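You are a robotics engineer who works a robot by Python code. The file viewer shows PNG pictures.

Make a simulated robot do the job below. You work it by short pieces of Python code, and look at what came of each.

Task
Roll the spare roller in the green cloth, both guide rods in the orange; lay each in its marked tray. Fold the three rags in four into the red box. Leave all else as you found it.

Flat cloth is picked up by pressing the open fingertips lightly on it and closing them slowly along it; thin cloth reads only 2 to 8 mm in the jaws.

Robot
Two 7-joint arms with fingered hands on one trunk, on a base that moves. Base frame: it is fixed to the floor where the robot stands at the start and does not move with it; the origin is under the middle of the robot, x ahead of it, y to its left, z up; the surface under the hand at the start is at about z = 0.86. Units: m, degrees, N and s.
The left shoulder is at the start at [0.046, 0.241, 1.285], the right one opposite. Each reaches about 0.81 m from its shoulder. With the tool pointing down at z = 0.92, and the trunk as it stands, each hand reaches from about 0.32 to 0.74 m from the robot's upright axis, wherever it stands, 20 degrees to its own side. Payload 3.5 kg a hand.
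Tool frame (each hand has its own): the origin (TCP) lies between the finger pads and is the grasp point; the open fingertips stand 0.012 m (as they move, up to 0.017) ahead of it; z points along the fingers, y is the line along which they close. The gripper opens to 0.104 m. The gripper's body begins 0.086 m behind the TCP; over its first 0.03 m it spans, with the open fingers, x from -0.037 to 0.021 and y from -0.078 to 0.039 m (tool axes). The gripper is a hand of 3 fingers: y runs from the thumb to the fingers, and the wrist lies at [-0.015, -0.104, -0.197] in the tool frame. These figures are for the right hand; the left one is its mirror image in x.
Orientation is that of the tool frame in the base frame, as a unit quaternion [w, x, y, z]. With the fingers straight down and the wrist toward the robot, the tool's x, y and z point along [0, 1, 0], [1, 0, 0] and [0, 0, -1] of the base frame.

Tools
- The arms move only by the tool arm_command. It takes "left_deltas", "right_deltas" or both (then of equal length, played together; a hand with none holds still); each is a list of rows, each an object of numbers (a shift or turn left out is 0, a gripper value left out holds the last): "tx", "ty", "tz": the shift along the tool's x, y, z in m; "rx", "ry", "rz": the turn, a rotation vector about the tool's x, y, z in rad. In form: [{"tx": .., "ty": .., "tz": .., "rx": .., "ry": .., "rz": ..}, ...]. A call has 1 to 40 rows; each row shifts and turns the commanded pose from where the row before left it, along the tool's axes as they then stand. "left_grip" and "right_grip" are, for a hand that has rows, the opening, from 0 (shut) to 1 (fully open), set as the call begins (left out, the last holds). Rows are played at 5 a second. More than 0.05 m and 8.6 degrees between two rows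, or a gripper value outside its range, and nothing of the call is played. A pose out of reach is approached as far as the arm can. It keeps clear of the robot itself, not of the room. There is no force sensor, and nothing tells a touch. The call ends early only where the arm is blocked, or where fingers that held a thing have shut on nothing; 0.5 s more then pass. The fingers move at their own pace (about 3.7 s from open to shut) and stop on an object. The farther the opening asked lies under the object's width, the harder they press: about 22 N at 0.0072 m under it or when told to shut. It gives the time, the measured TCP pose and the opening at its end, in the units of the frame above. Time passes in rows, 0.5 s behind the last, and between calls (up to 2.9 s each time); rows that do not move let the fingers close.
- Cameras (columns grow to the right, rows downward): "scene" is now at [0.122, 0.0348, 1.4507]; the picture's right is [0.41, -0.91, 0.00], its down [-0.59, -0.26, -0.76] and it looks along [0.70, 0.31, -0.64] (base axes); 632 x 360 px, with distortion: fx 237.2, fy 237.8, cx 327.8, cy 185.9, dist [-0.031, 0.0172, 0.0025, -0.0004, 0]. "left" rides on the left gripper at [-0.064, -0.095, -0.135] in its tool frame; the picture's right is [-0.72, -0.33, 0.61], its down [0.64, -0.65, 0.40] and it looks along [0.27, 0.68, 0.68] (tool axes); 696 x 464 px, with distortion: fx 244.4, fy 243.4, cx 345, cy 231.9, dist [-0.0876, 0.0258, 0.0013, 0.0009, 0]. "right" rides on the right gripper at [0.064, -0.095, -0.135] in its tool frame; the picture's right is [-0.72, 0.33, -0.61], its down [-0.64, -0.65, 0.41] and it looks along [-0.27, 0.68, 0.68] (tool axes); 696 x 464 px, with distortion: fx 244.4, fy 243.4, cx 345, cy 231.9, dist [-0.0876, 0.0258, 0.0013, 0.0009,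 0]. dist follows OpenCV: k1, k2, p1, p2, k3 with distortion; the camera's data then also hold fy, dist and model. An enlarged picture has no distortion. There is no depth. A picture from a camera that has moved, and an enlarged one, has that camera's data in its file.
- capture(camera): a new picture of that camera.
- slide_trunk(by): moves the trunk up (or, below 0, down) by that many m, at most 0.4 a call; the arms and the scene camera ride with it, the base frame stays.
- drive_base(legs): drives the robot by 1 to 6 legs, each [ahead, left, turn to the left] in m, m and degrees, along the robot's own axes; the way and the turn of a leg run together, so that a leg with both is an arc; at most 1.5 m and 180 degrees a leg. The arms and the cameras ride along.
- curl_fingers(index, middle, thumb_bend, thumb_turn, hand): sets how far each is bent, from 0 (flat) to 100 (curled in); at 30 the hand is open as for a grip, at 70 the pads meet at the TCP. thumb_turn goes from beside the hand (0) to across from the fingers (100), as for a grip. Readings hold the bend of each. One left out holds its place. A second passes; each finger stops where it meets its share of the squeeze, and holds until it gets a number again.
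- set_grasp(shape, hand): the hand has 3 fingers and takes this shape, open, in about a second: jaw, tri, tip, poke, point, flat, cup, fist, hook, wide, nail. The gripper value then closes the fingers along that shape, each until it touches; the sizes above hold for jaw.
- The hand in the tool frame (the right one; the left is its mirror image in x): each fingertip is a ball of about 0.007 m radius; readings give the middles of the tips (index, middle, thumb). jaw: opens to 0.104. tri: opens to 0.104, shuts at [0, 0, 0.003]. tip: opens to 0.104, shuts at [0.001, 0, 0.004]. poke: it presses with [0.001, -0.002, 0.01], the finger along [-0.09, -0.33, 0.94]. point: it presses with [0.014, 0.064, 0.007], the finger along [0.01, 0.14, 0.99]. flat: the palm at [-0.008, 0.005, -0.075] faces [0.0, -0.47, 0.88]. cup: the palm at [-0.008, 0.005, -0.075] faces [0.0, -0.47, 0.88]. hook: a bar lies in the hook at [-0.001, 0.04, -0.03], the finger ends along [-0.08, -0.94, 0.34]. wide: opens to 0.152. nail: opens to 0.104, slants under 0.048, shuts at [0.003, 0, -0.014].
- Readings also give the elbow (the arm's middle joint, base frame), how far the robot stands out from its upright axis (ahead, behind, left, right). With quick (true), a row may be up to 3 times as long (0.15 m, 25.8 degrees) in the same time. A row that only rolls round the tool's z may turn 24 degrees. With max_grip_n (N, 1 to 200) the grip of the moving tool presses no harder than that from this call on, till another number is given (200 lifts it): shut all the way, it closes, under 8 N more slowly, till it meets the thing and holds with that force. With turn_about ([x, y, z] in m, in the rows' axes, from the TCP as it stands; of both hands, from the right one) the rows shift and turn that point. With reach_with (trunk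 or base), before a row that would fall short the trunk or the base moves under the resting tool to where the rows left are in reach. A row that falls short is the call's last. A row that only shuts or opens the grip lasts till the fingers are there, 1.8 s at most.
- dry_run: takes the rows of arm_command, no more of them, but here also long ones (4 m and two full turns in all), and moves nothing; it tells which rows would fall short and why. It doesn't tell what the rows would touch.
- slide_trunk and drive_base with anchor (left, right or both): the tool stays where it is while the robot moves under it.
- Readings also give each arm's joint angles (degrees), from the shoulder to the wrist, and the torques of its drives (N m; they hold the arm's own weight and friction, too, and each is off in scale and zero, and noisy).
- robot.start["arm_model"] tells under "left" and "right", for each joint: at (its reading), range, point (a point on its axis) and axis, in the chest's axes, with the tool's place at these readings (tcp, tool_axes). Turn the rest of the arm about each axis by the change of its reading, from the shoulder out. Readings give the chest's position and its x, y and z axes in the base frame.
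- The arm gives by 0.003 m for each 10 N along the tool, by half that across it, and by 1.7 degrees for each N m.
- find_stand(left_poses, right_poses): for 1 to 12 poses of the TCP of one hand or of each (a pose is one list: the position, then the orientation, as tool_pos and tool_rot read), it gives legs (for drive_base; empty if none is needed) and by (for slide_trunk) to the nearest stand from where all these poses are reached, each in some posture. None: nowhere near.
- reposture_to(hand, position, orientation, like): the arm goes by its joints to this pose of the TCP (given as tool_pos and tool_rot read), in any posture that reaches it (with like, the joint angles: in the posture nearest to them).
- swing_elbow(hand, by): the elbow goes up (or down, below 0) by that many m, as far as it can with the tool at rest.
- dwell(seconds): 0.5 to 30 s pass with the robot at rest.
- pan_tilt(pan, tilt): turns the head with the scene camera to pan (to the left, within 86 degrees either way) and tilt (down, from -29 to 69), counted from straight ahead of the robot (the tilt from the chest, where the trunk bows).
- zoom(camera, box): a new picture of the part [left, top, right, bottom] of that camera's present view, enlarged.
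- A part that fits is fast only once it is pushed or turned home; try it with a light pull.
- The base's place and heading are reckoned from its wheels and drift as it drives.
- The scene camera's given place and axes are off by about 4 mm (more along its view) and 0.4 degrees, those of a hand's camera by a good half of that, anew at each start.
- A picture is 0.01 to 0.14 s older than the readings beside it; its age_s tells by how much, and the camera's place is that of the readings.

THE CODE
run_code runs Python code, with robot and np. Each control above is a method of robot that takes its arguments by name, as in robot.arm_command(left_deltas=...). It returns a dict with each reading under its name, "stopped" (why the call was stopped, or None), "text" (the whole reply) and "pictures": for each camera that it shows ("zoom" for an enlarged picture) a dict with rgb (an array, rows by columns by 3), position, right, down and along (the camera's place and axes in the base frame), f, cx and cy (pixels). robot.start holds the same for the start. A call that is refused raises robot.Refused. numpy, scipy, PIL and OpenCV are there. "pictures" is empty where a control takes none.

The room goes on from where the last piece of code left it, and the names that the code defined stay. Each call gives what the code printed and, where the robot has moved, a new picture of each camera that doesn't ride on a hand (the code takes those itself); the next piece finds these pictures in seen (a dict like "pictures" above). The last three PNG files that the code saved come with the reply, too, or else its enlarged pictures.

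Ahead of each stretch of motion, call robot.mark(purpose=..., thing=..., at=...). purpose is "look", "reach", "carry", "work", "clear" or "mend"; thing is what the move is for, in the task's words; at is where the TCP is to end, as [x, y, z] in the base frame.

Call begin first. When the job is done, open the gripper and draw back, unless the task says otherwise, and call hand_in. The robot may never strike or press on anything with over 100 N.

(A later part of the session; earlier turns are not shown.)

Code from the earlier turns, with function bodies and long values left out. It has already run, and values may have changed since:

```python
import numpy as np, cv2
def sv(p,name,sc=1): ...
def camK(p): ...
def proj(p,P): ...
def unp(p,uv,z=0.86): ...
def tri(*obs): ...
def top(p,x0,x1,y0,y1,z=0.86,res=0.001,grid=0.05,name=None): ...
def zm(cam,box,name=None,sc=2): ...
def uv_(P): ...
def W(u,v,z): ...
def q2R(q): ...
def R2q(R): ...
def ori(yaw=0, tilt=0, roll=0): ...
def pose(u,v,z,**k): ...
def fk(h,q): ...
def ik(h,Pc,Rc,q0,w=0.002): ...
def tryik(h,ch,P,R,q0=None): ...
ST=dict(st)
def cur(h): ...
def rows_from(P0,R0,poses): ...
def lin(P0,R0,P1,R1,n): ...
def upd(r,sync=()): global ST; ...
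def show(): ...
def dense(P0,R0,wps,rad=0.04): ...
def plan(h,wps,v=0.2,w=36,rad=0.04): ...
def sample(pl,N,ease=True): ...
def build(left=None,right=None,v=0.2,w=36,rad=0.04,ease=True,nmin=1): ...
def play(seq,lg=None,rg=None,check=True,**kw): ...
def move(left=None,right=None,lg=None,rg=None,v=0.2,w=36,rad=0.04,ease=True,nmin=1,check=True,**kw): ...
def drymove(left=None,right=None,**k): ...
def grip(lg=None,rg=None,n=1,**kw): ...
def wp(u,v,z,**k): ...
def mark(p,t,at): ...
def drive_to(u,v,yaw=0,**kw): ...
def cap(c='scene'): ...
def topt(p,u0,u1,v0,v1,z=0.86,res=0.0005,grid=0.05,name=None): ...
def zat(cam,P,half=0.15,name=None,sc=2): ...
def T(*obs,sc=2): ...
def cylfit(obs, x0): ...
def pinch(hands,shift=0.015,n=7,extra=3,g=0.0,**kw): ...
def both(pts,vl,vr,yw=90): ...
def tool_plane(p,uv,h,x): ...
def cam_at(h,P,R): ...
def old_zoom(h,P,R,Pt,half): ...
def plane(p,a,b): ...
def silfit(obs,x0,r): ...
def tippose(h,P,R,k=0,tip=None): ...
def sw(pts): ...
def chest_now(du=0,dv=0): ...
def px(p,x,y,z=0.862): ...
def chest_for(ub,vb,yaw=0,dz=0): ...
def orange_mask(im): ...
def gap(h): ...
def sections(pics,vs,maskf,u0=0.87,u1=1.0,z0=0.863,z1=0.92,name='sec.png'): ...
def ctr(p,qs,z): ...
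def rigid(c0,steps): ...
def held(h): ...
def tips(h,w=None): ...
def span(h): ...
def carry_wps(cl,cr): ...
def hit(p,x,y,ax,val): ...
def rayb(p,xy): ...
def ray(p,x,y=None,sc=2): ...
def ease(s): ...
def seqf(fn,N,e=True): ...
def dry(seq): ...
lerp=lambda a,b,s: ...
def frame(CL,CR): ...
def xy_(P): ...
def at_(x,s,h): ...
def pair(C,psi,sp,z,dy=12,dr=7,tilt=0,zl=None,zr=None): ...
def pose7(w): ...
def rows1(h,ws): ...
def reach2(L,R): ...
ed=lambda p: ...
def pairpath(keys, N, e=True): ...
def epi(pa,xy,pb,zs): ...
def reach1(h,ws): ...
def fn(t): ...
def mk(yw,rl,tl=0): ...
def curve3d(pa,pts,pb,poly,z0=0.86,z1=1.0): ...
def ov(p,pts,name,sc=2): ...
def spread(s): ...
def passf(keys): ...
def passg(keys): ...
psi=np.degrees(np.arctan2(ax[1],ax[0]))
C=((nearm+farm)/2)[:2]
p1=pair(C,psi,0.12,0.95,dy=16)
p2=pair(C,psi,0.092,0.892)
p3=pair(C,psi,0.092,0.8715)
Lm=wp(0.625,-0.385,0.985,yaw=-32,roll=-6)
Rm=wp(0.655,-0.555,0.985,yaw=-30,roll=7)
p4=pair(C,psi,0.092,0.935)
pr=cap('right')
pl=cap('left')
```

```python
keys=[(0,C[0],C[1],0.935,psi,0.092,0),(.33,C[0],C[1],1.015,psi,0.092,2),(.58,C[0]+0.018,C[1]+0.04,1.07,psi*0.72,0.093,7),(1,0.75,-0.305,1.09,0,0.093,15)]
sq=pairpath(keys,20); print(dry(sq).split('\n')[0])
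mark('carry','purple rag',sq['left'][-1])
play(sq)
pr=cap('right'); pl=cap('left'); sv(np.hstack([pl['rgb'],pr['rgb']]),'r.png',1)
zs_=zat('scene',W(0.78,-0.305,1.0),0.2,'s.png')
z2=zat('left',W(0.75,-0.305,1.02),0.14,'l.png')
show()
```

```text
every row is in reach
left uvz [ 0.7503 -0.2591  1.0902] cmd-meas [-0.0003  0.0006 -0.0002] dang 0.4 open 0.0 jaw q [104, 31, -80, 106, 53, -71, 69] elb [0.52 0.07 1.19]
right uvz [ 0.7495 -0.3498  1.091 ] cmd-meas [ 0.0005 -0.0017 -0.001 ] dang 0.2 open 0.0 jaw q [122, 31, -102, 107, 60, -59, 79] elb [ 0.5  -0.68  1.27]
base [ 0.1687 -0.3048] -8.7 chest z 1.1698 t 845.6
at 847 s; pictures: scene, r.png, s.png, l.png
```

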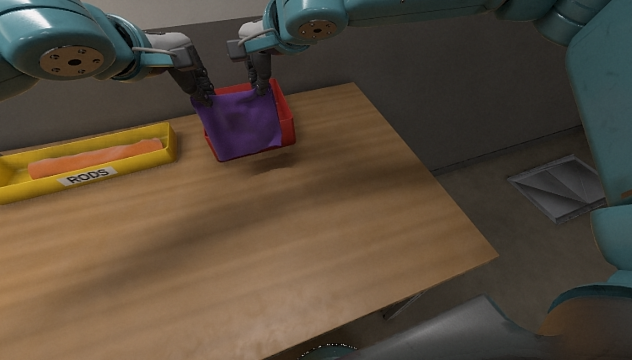

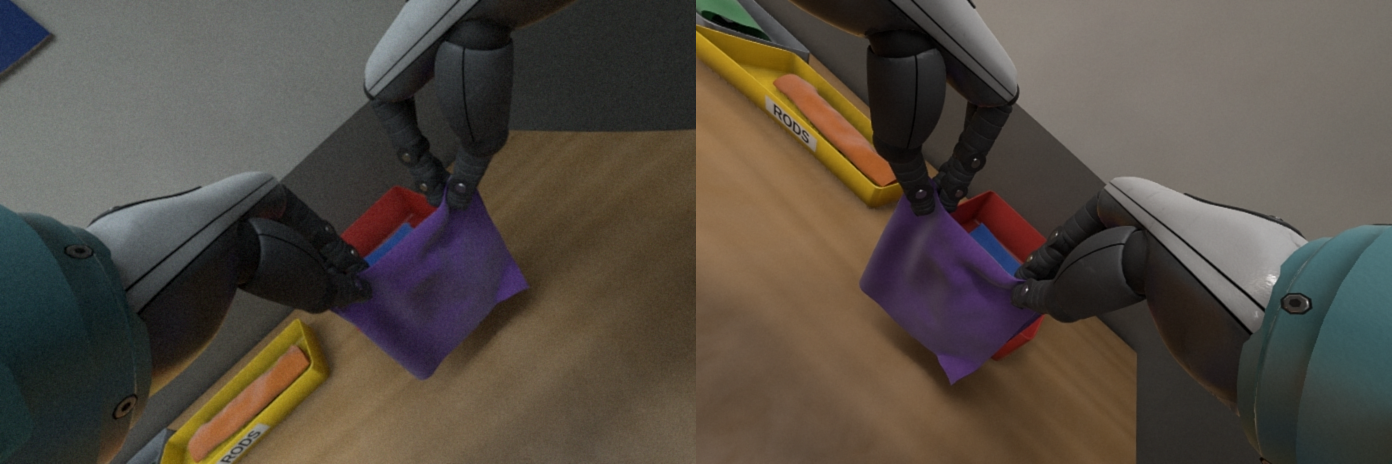

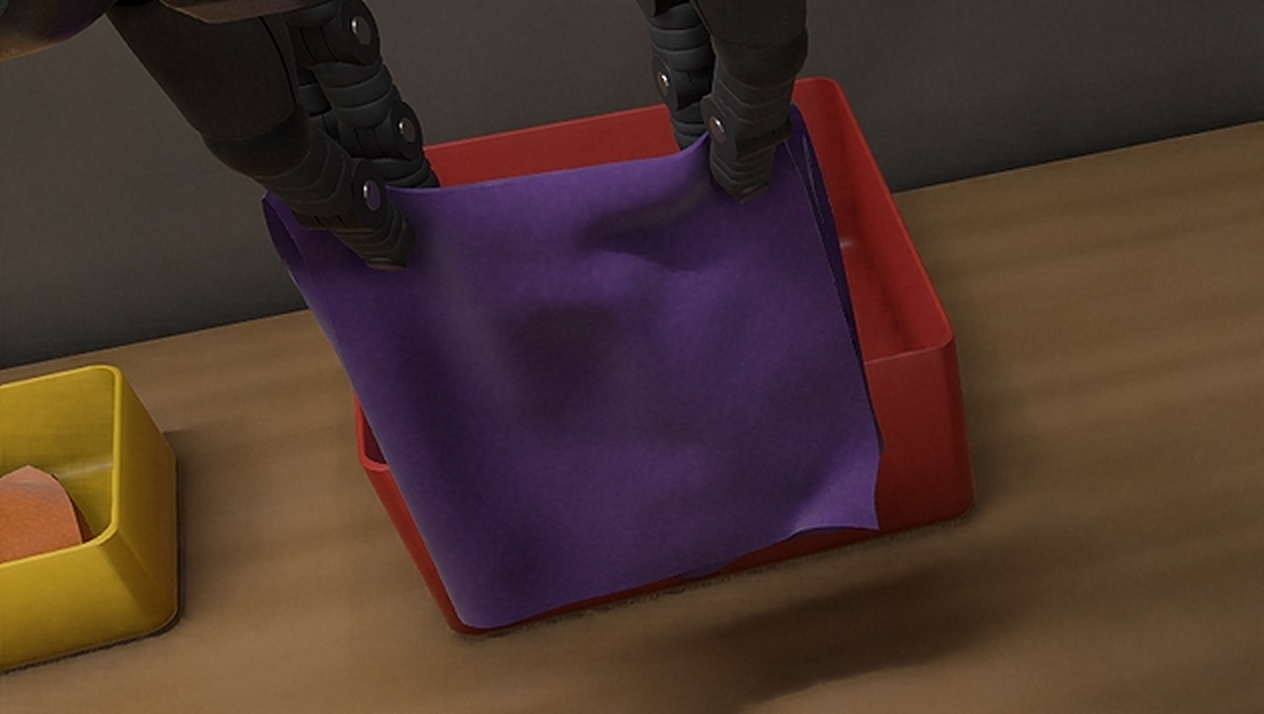

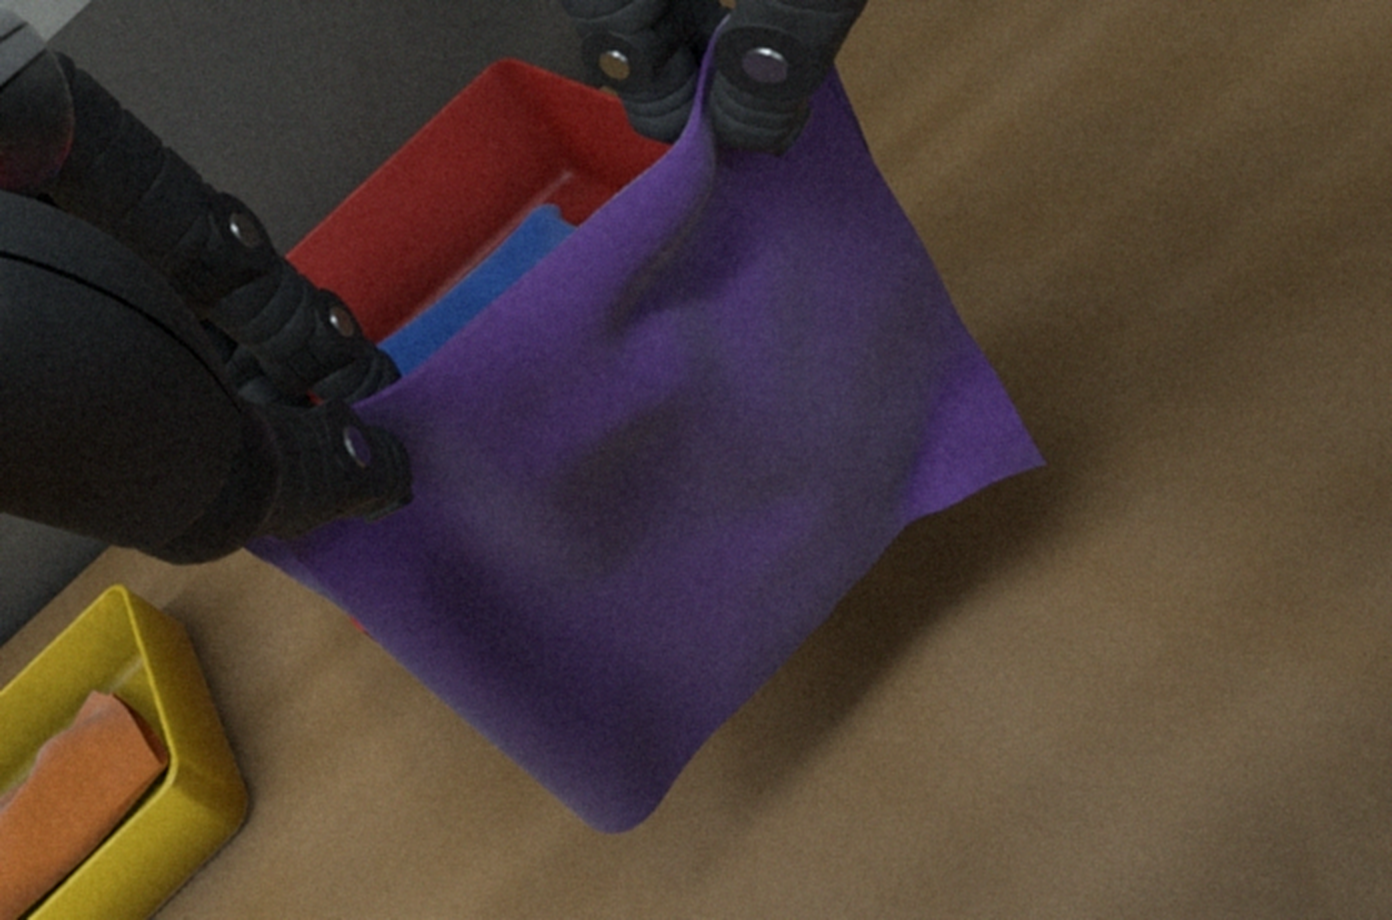

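```python
keys=[(0,.75,-.305,1.09,0,.093,15),(.33,.84,-.309,1.05,0,.093,18),(.61,.905,-.31,.998,0,.093,22),(.85,.951,-.31,.953,0,.093,27),(1,.975,-.31,.932,0,.093,31)]
sq=pairpath(keys,16); print(dry(sq).split('\n')[0])
mark('carry','purple rag',sq['left'][-1])
play(sq)
pr=cap('right'); pl=cap('left'); sv(pl,'l.png',2); sv(pr,'r.png',2)
zs_=zat('scene',W(0.92,-0.305,0.92),0.2,'s.png')
show()
```

```text
every row is in reach
left uvz [ 0.9753 -0.2648  0.933 ] cmd-meas [-0.0003  0.0013 -0.001 ] dang 0.3 open 0.0 jaw q [86, -2, -85, 22, 55, -12, 33] elb [ 0.54 -0.1   1.1 ]
right uvz [ 0.9745 -0.3551  0.9331] cmd-meas [ 0.0005 -0.0014 -0.0011] dang 0.2 open 0.0 jaw q [90, 4, -105, 31, 44, -11, 64] elb [ 0.55 -0.53  1.11]
base [ 0.1687 -0.3048] -8.7 chest z 1.1703 t 851.0
at 853 s; pictures: scene, l.png, r.png, s.png
```

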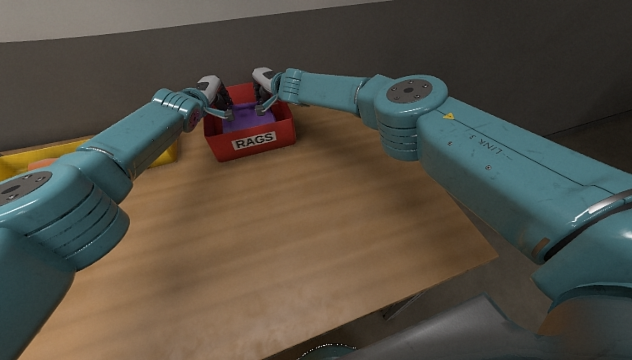

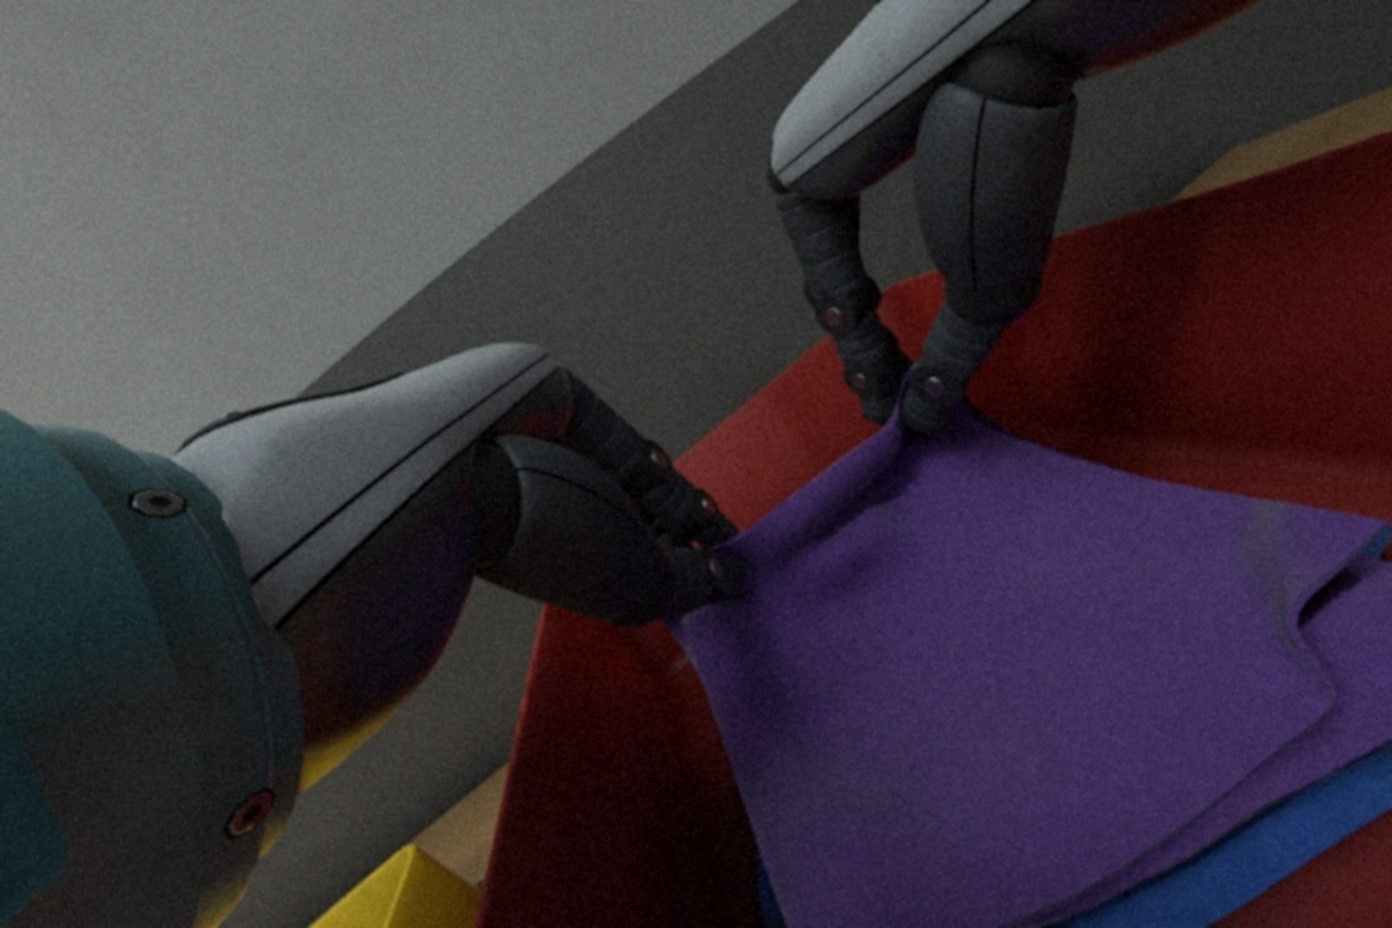

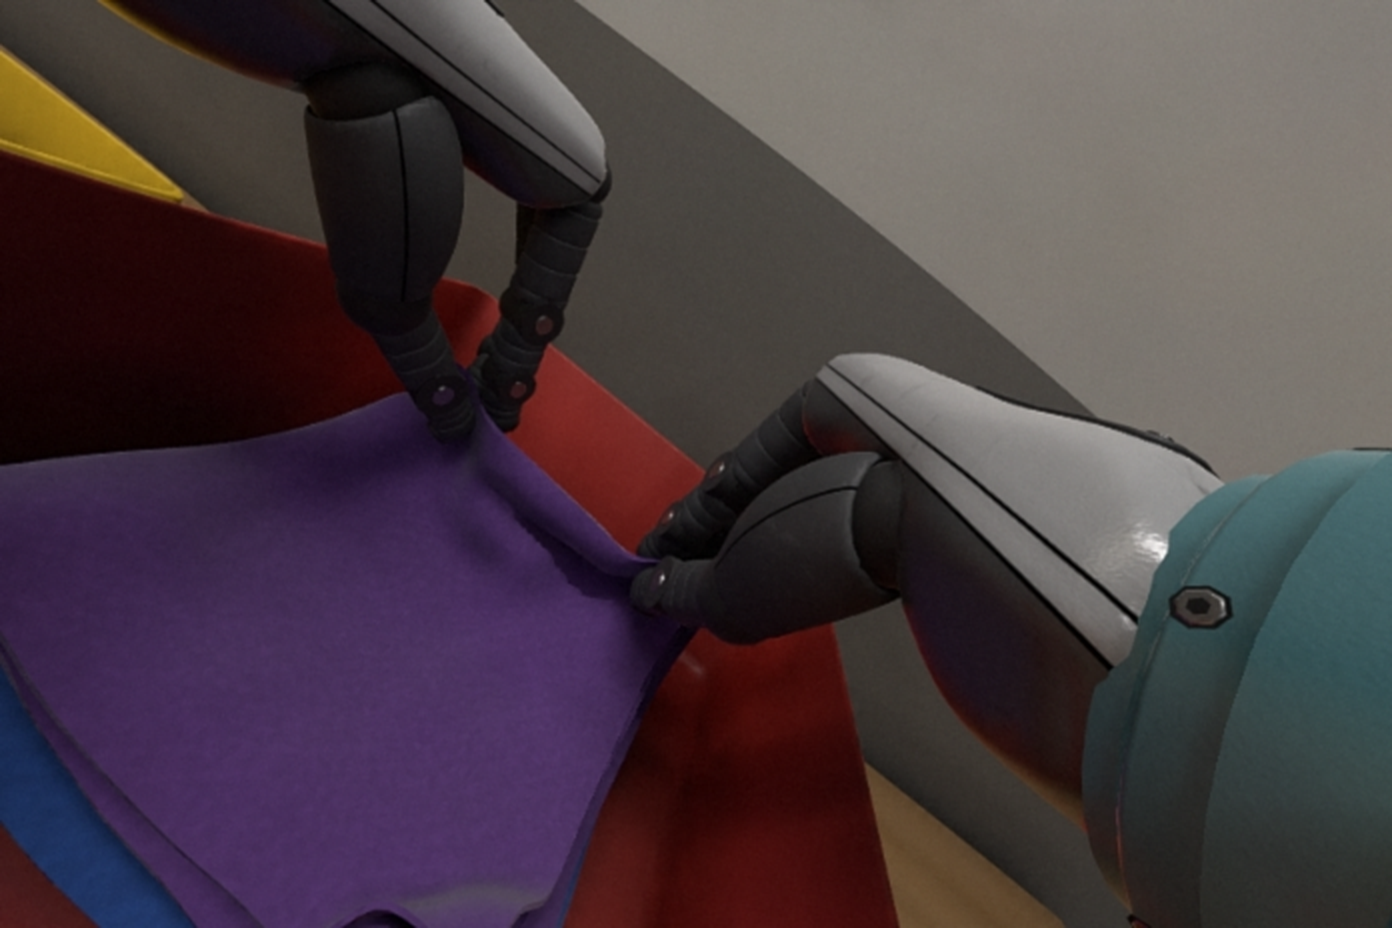

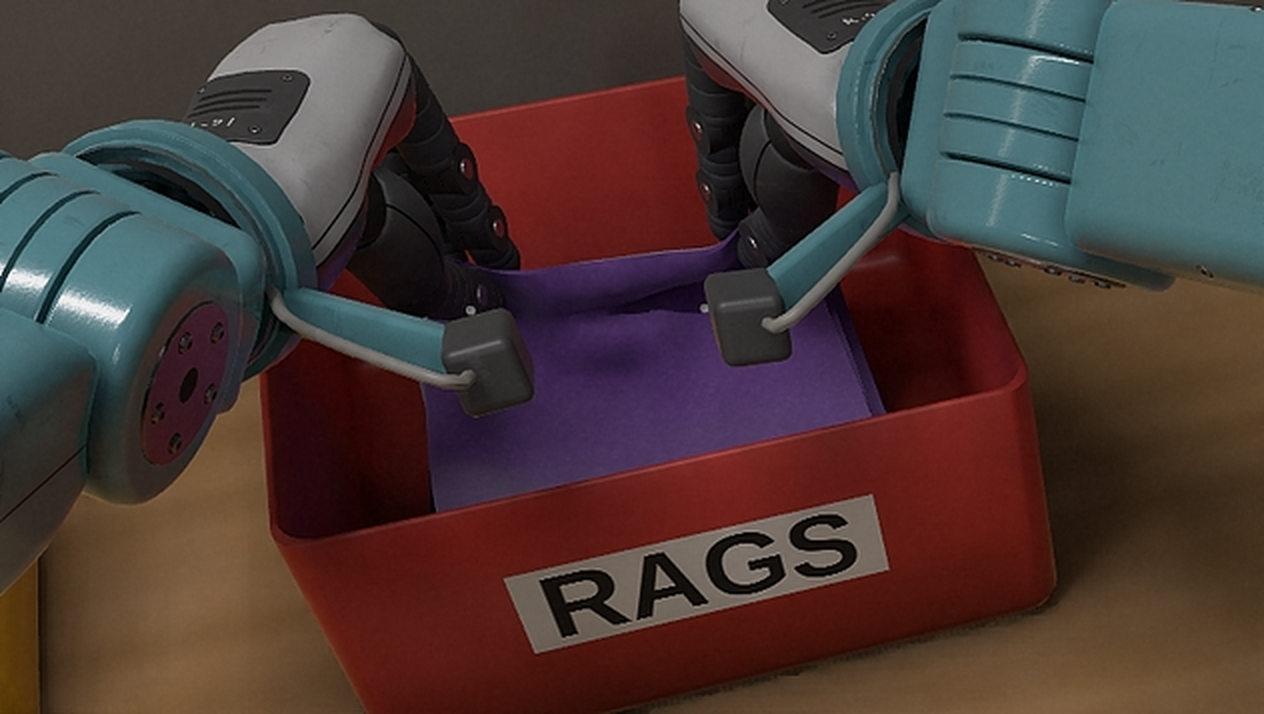

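```python
pa=pair((0.977,-0.31),0,0.093,0.927,tilt=32)
up=pair((0.945,-0.31),0,0.10,1.005,tilt=22)
mark('clear','purple rag',up[0])
move(left=[pa[0]],right=[pa[1]],lg=0.3,rg=0.3,nmin=6,ease=False)
move(left=[up[0]],right=[up[1]],v=0.1)
pr=cap('right'); pl=cap('left'); sv(pl,'l.png',2); sv(pr,'r.png',2)
zs_=zat('scene',W(0.92,-0.305,0.92),0.2,'s.png')
show()
```

```text
left uvz [ 0.9455 -0.26    1.0049] cmd-meas [-0.0005  0.      0.0001] dang 0.3 open 0.0314 jaw q [96, 9, -89, 46, 59, -34, 42] elb [ 0.55 -0.04  1.15]
right uvz [ 0.9448 -0.359   1.0053] cmd-meas [ 0.0002 -0.001  -0.0003] dang 0.3 open 0.0293 jaw q [105, 11, -110, 49, 70, -27, 50] elb [ 0.55 -0.57  1.19]
base [ 0.1687 -0.3048] -8.7 chest z 1.17 t 856.3
at 856 s; pictures: scene, l.png, r.png, s.png
```

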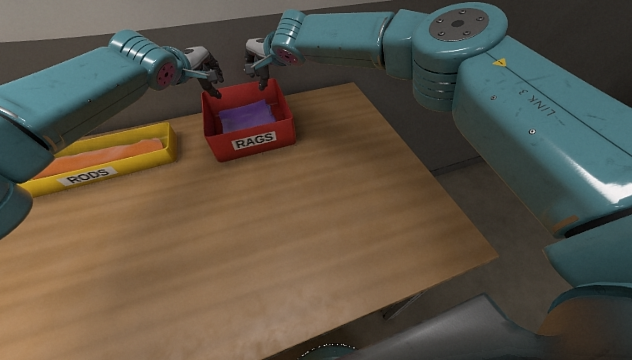

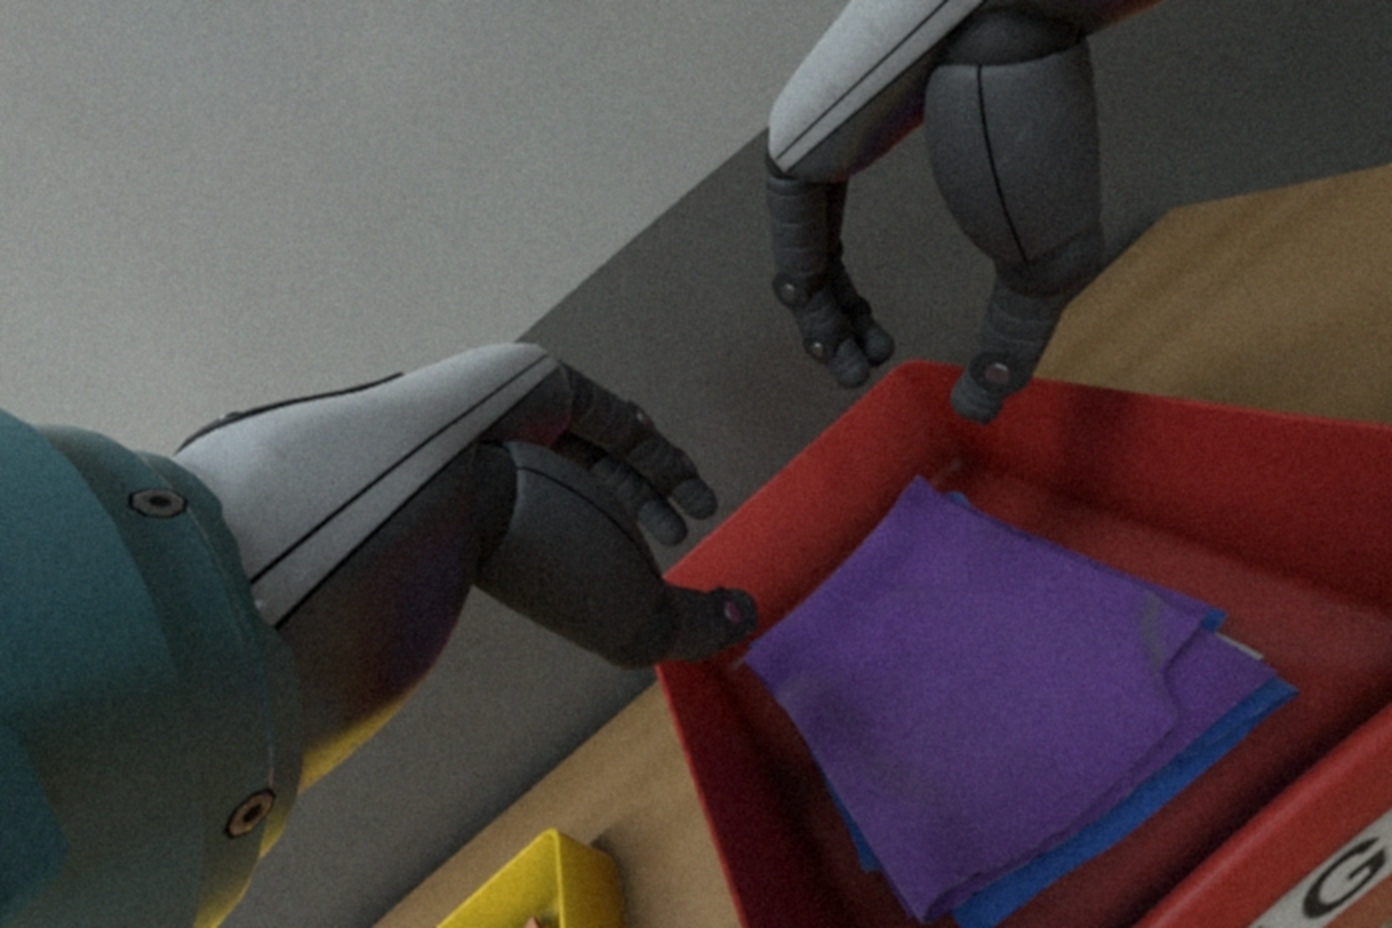

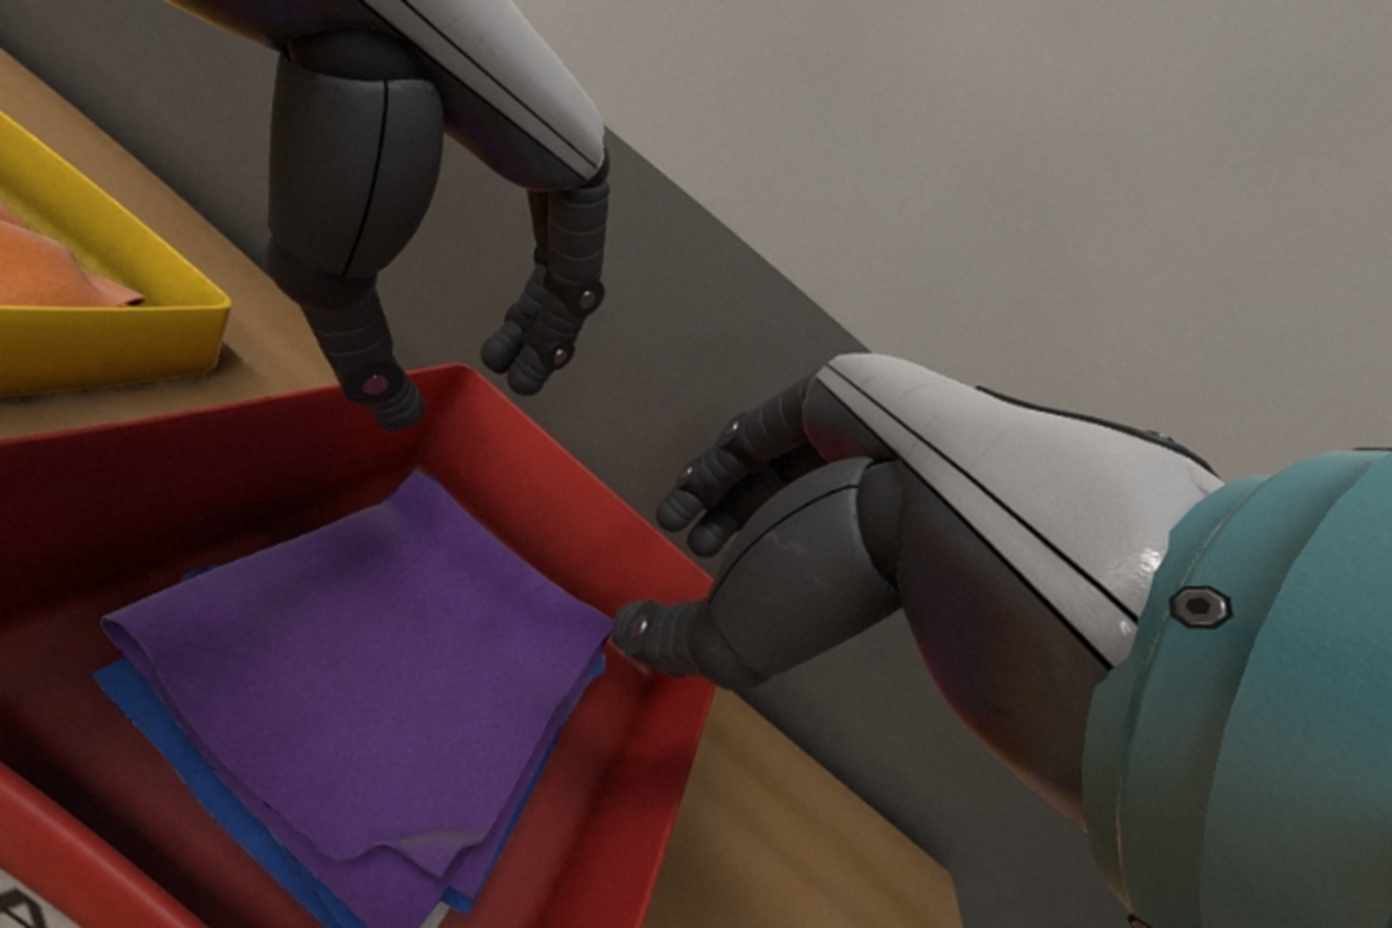

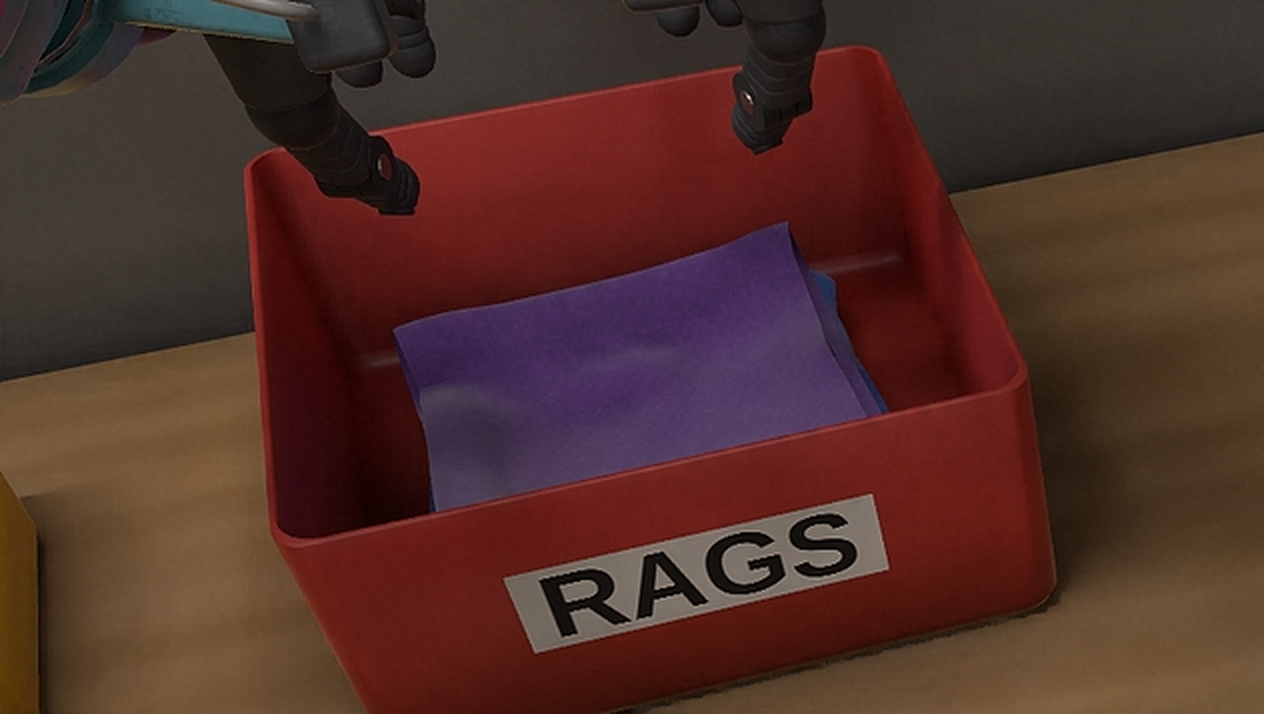

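```python
zl_=zat('left',W(0.89,-0.34,0.89),0.10,'l.png'); zr_=zat('right',W(0.90,-0.33,0.89),0.10,'r.png')
for nm,ql,qr in [('top corner',(1203,617),(443,878)),('near-left',(924,921),(103,619)),('far-right',(919,476),(613,622))]:
    print(nm,end=' '); T((pl,ql),(pr,qr))
print('2nd layer corner',px(pl,1277,674,0.89))
topt(pl,0.80,1.06,-0.44,-0.18,z=0.895,res=0.0003,name='t.png')
```

```text
top corner [ 0.8723 -0.3697  0.9051] [0.0024, 0.0024]
near-left [ 0.8615 -0.2398  0.911 ] [0.0019, 0.0019]
far-right [ 0.997  -0.3656  0.9186] [0.002, 0.002]
2nd layer corner [ 0.8592 -0.3702  0.89  ]
at 856 s; pictures: l.png, r.png, t.png
```

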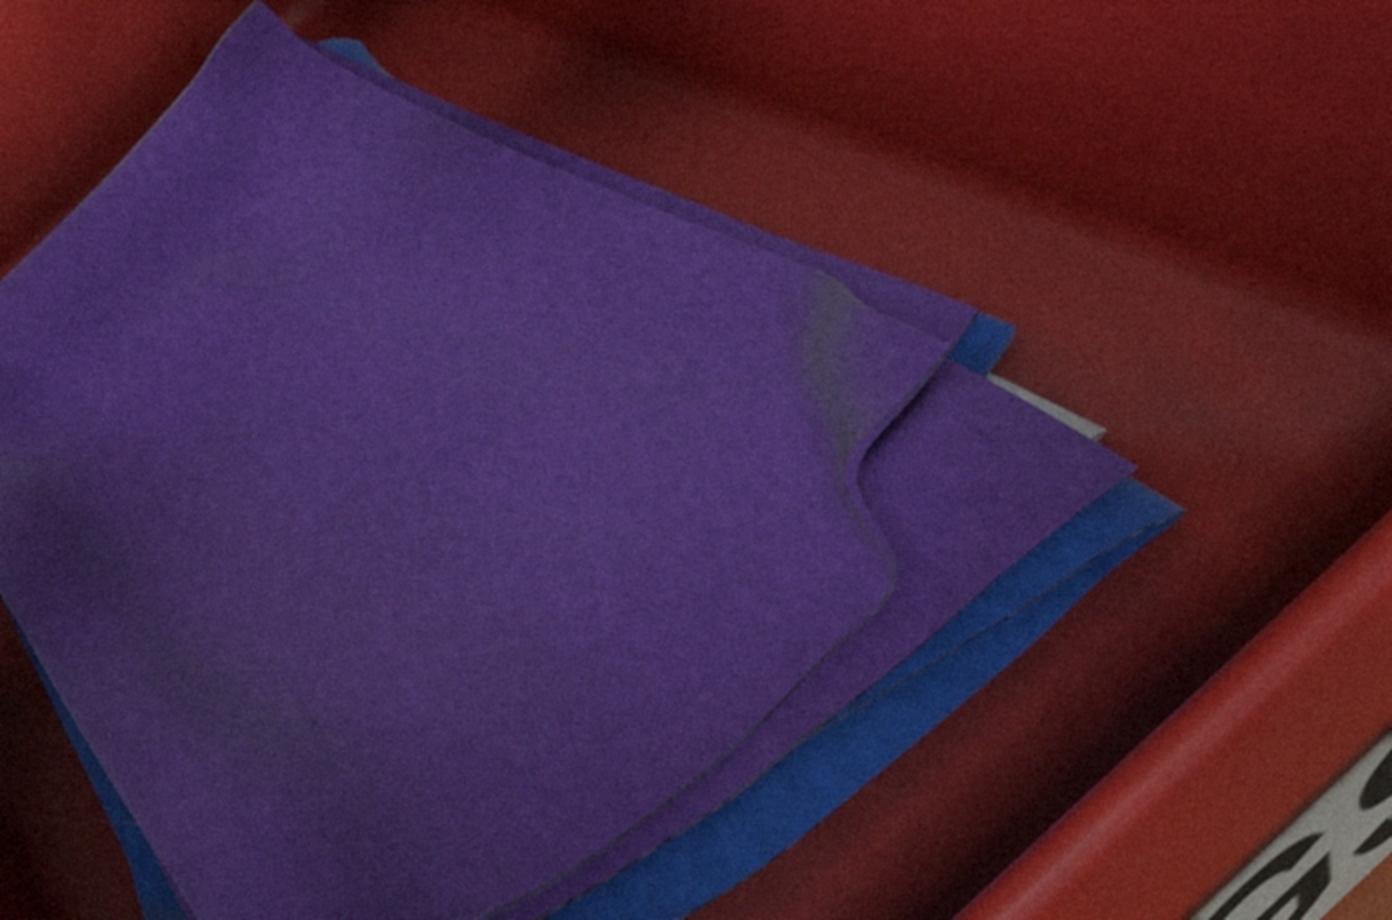

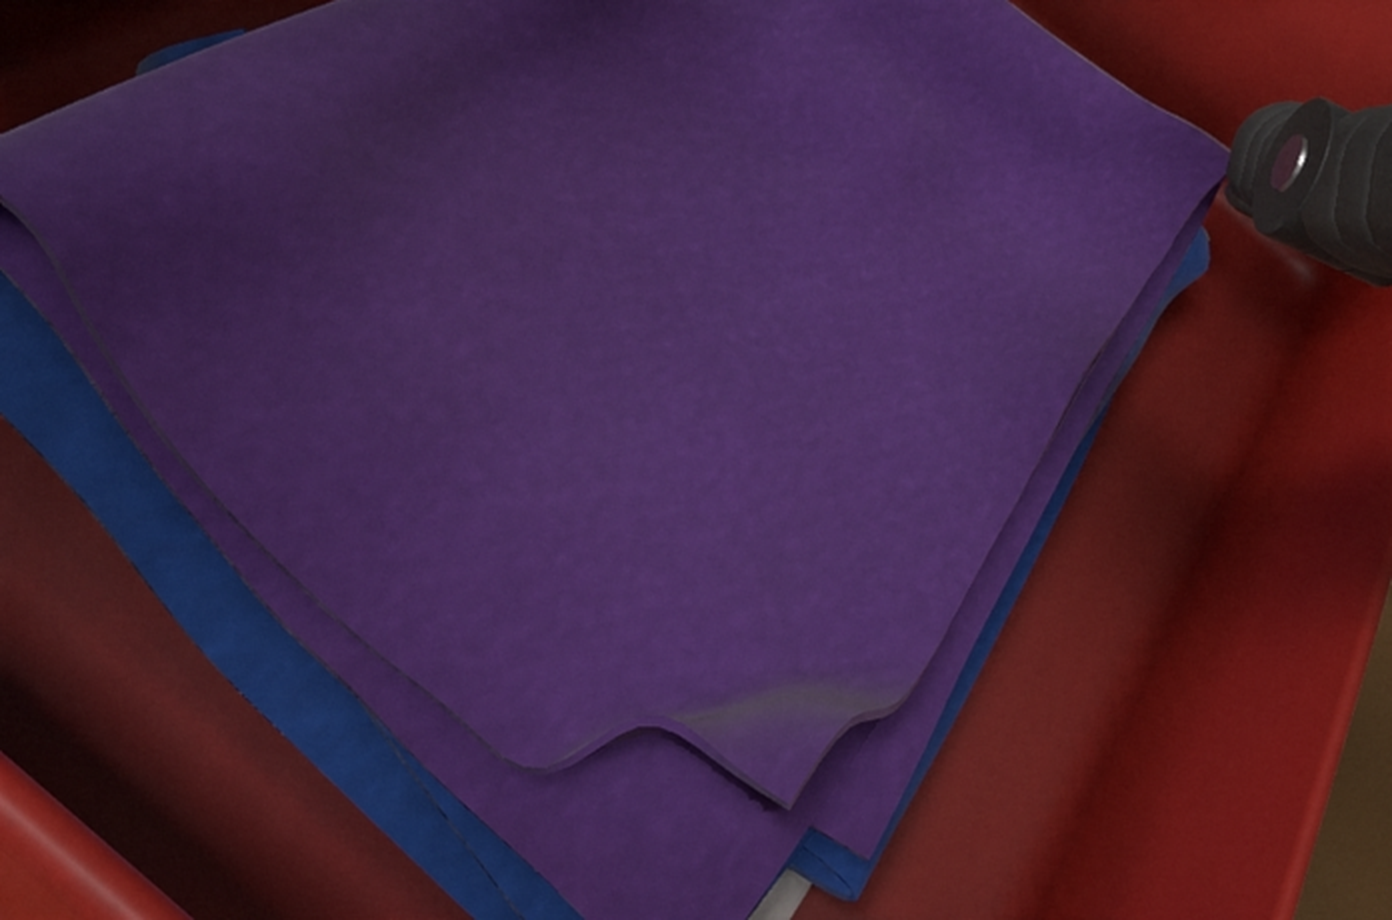

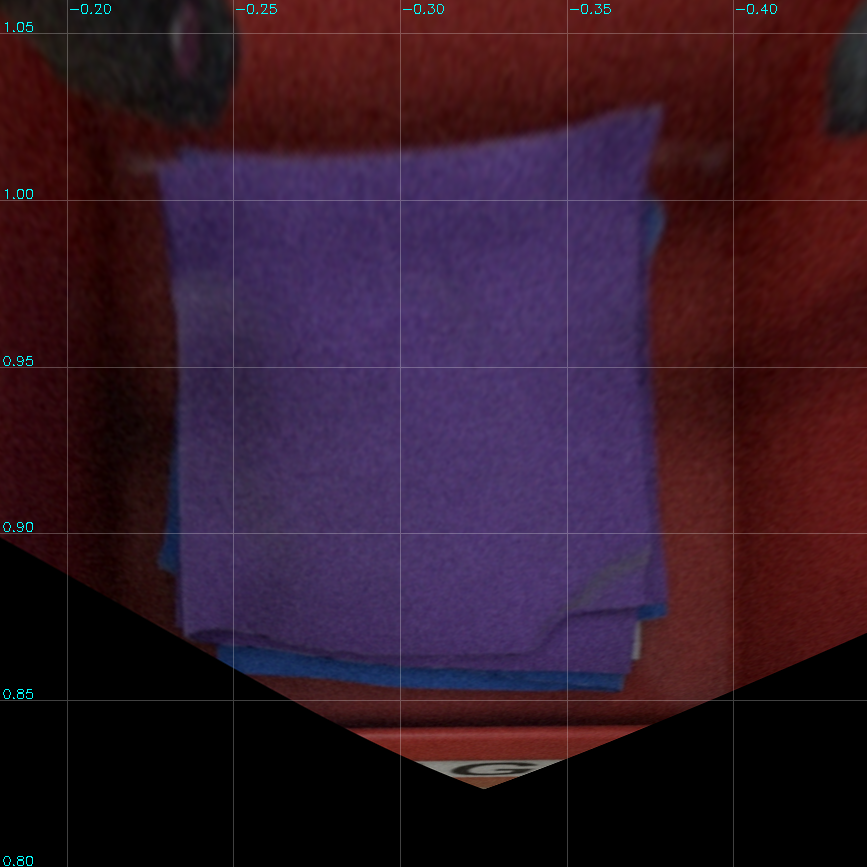

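```python
Lh=wp(0.56,0.0,1.10,yaw=-8,roll=-5,tilt=8); Rh=wp(0.56,-0.58,1.10,yaw=8,roll=5,tilt=8)
Lv=wp(0.84,-0.21,1.06,yaw=-11,roll=-7,tilt=16); Rv=wp(0.84,-0.41,1.06,yaw=11,roll=7,tilt=16)
print(drymove(left=[Lv,Lh],right=[Rv,Rh]).split('\n')[0] if isinstance(drymove(left=[Lv,Lh],right=[Rv,Rh]),str) else '')
mark('clear','red box',Lh)
move(left=[Lv,Lh],right=[Rv,Rh],lg=1.0,rg=1.0,v=0.2,rad=0.08)
mark('look','bench (last check)',Lh)
upd(robot.pan_tilt(pan=25,tilt=34))
ps=cap('scene'); sv(ps,'s.png',2)
sv(robot.start['pictures']['scene'],'start.png',2)
show()
```

```text
every row is in reach
left uvz [ 5.608e-01 -1.000e-04  1.099e+00] cmd-meas [-0.0008  0.0001  0.001 ] dang 0.5 open 0.0966 jaw q [116, 93, -78, 141, 86, -72, 45] elb [0.25 0.24 1.18]
right uvz [ 0.561  -0.5786  1.1014] cmd-meas [-0.001  -0.0014 -0.0014] dang 0.2 open 0.097 jaw q [147, 88, -107, 144, 84, -74, 53] elb [ 0.28 -0.85  1.19]
base [ 0.1687 -0.3048] -8.7 chest z 1.17 t 861.4
at 862 s; pictures: scene, s.png, start.png
```

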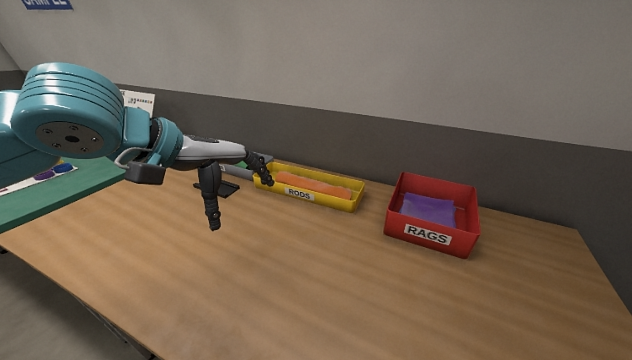

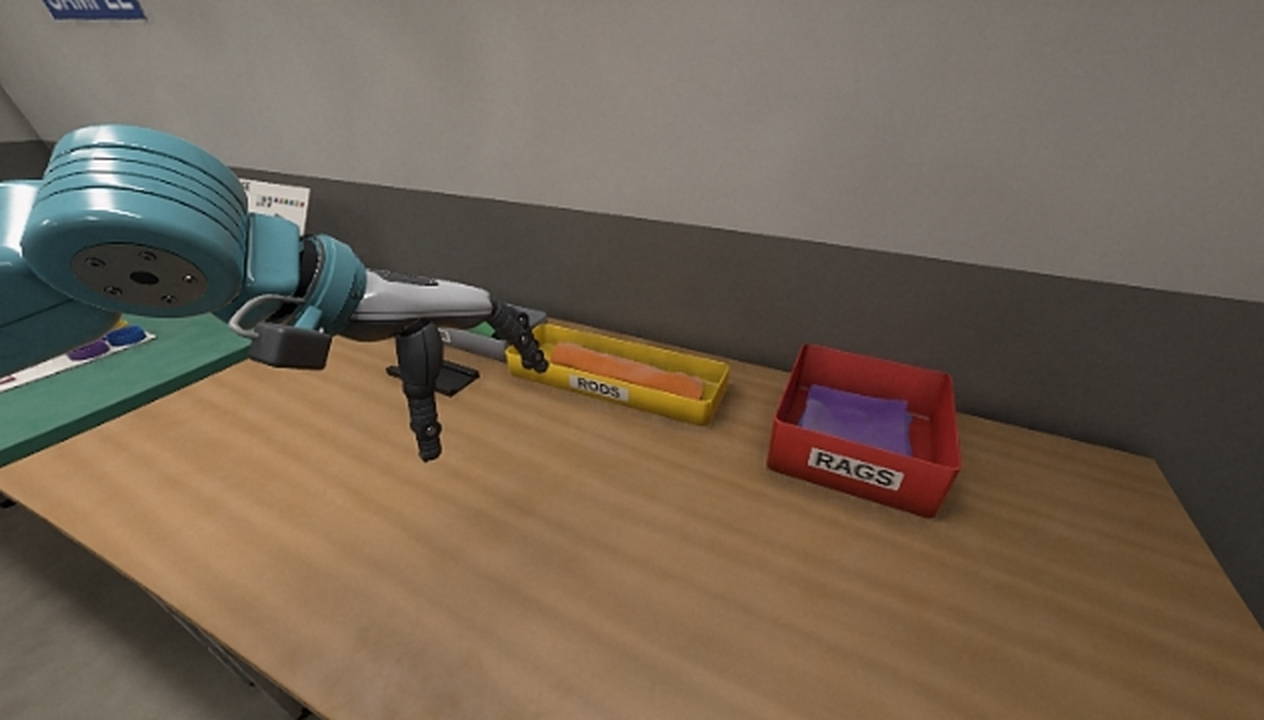

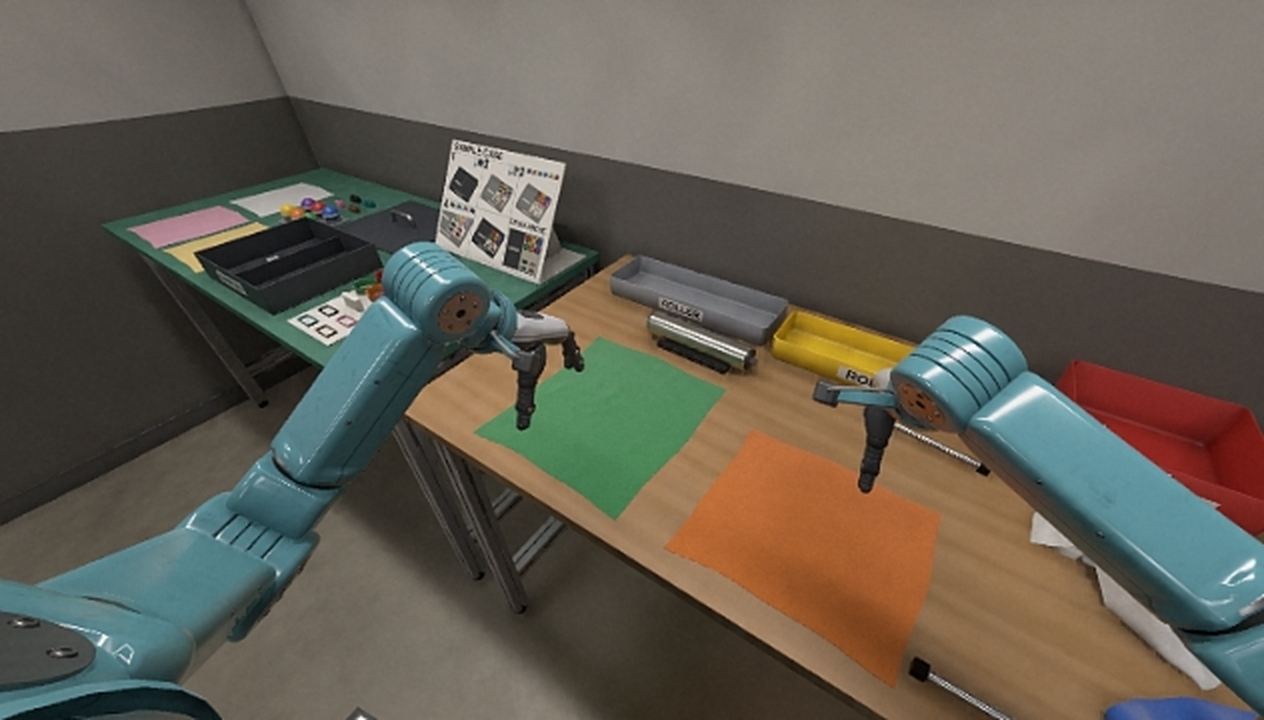

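```python
z1=zat('right',W(0.93,0.33,0.89),0.40,'r.png')
z2=zat('scene',W(0.95,0.07,0.89),0.22,'s.png')
pl=cap('left'); sv(pl,'l.png',2)
```

```text
at 865 s; pictures: r.png, s.png, l.png
```

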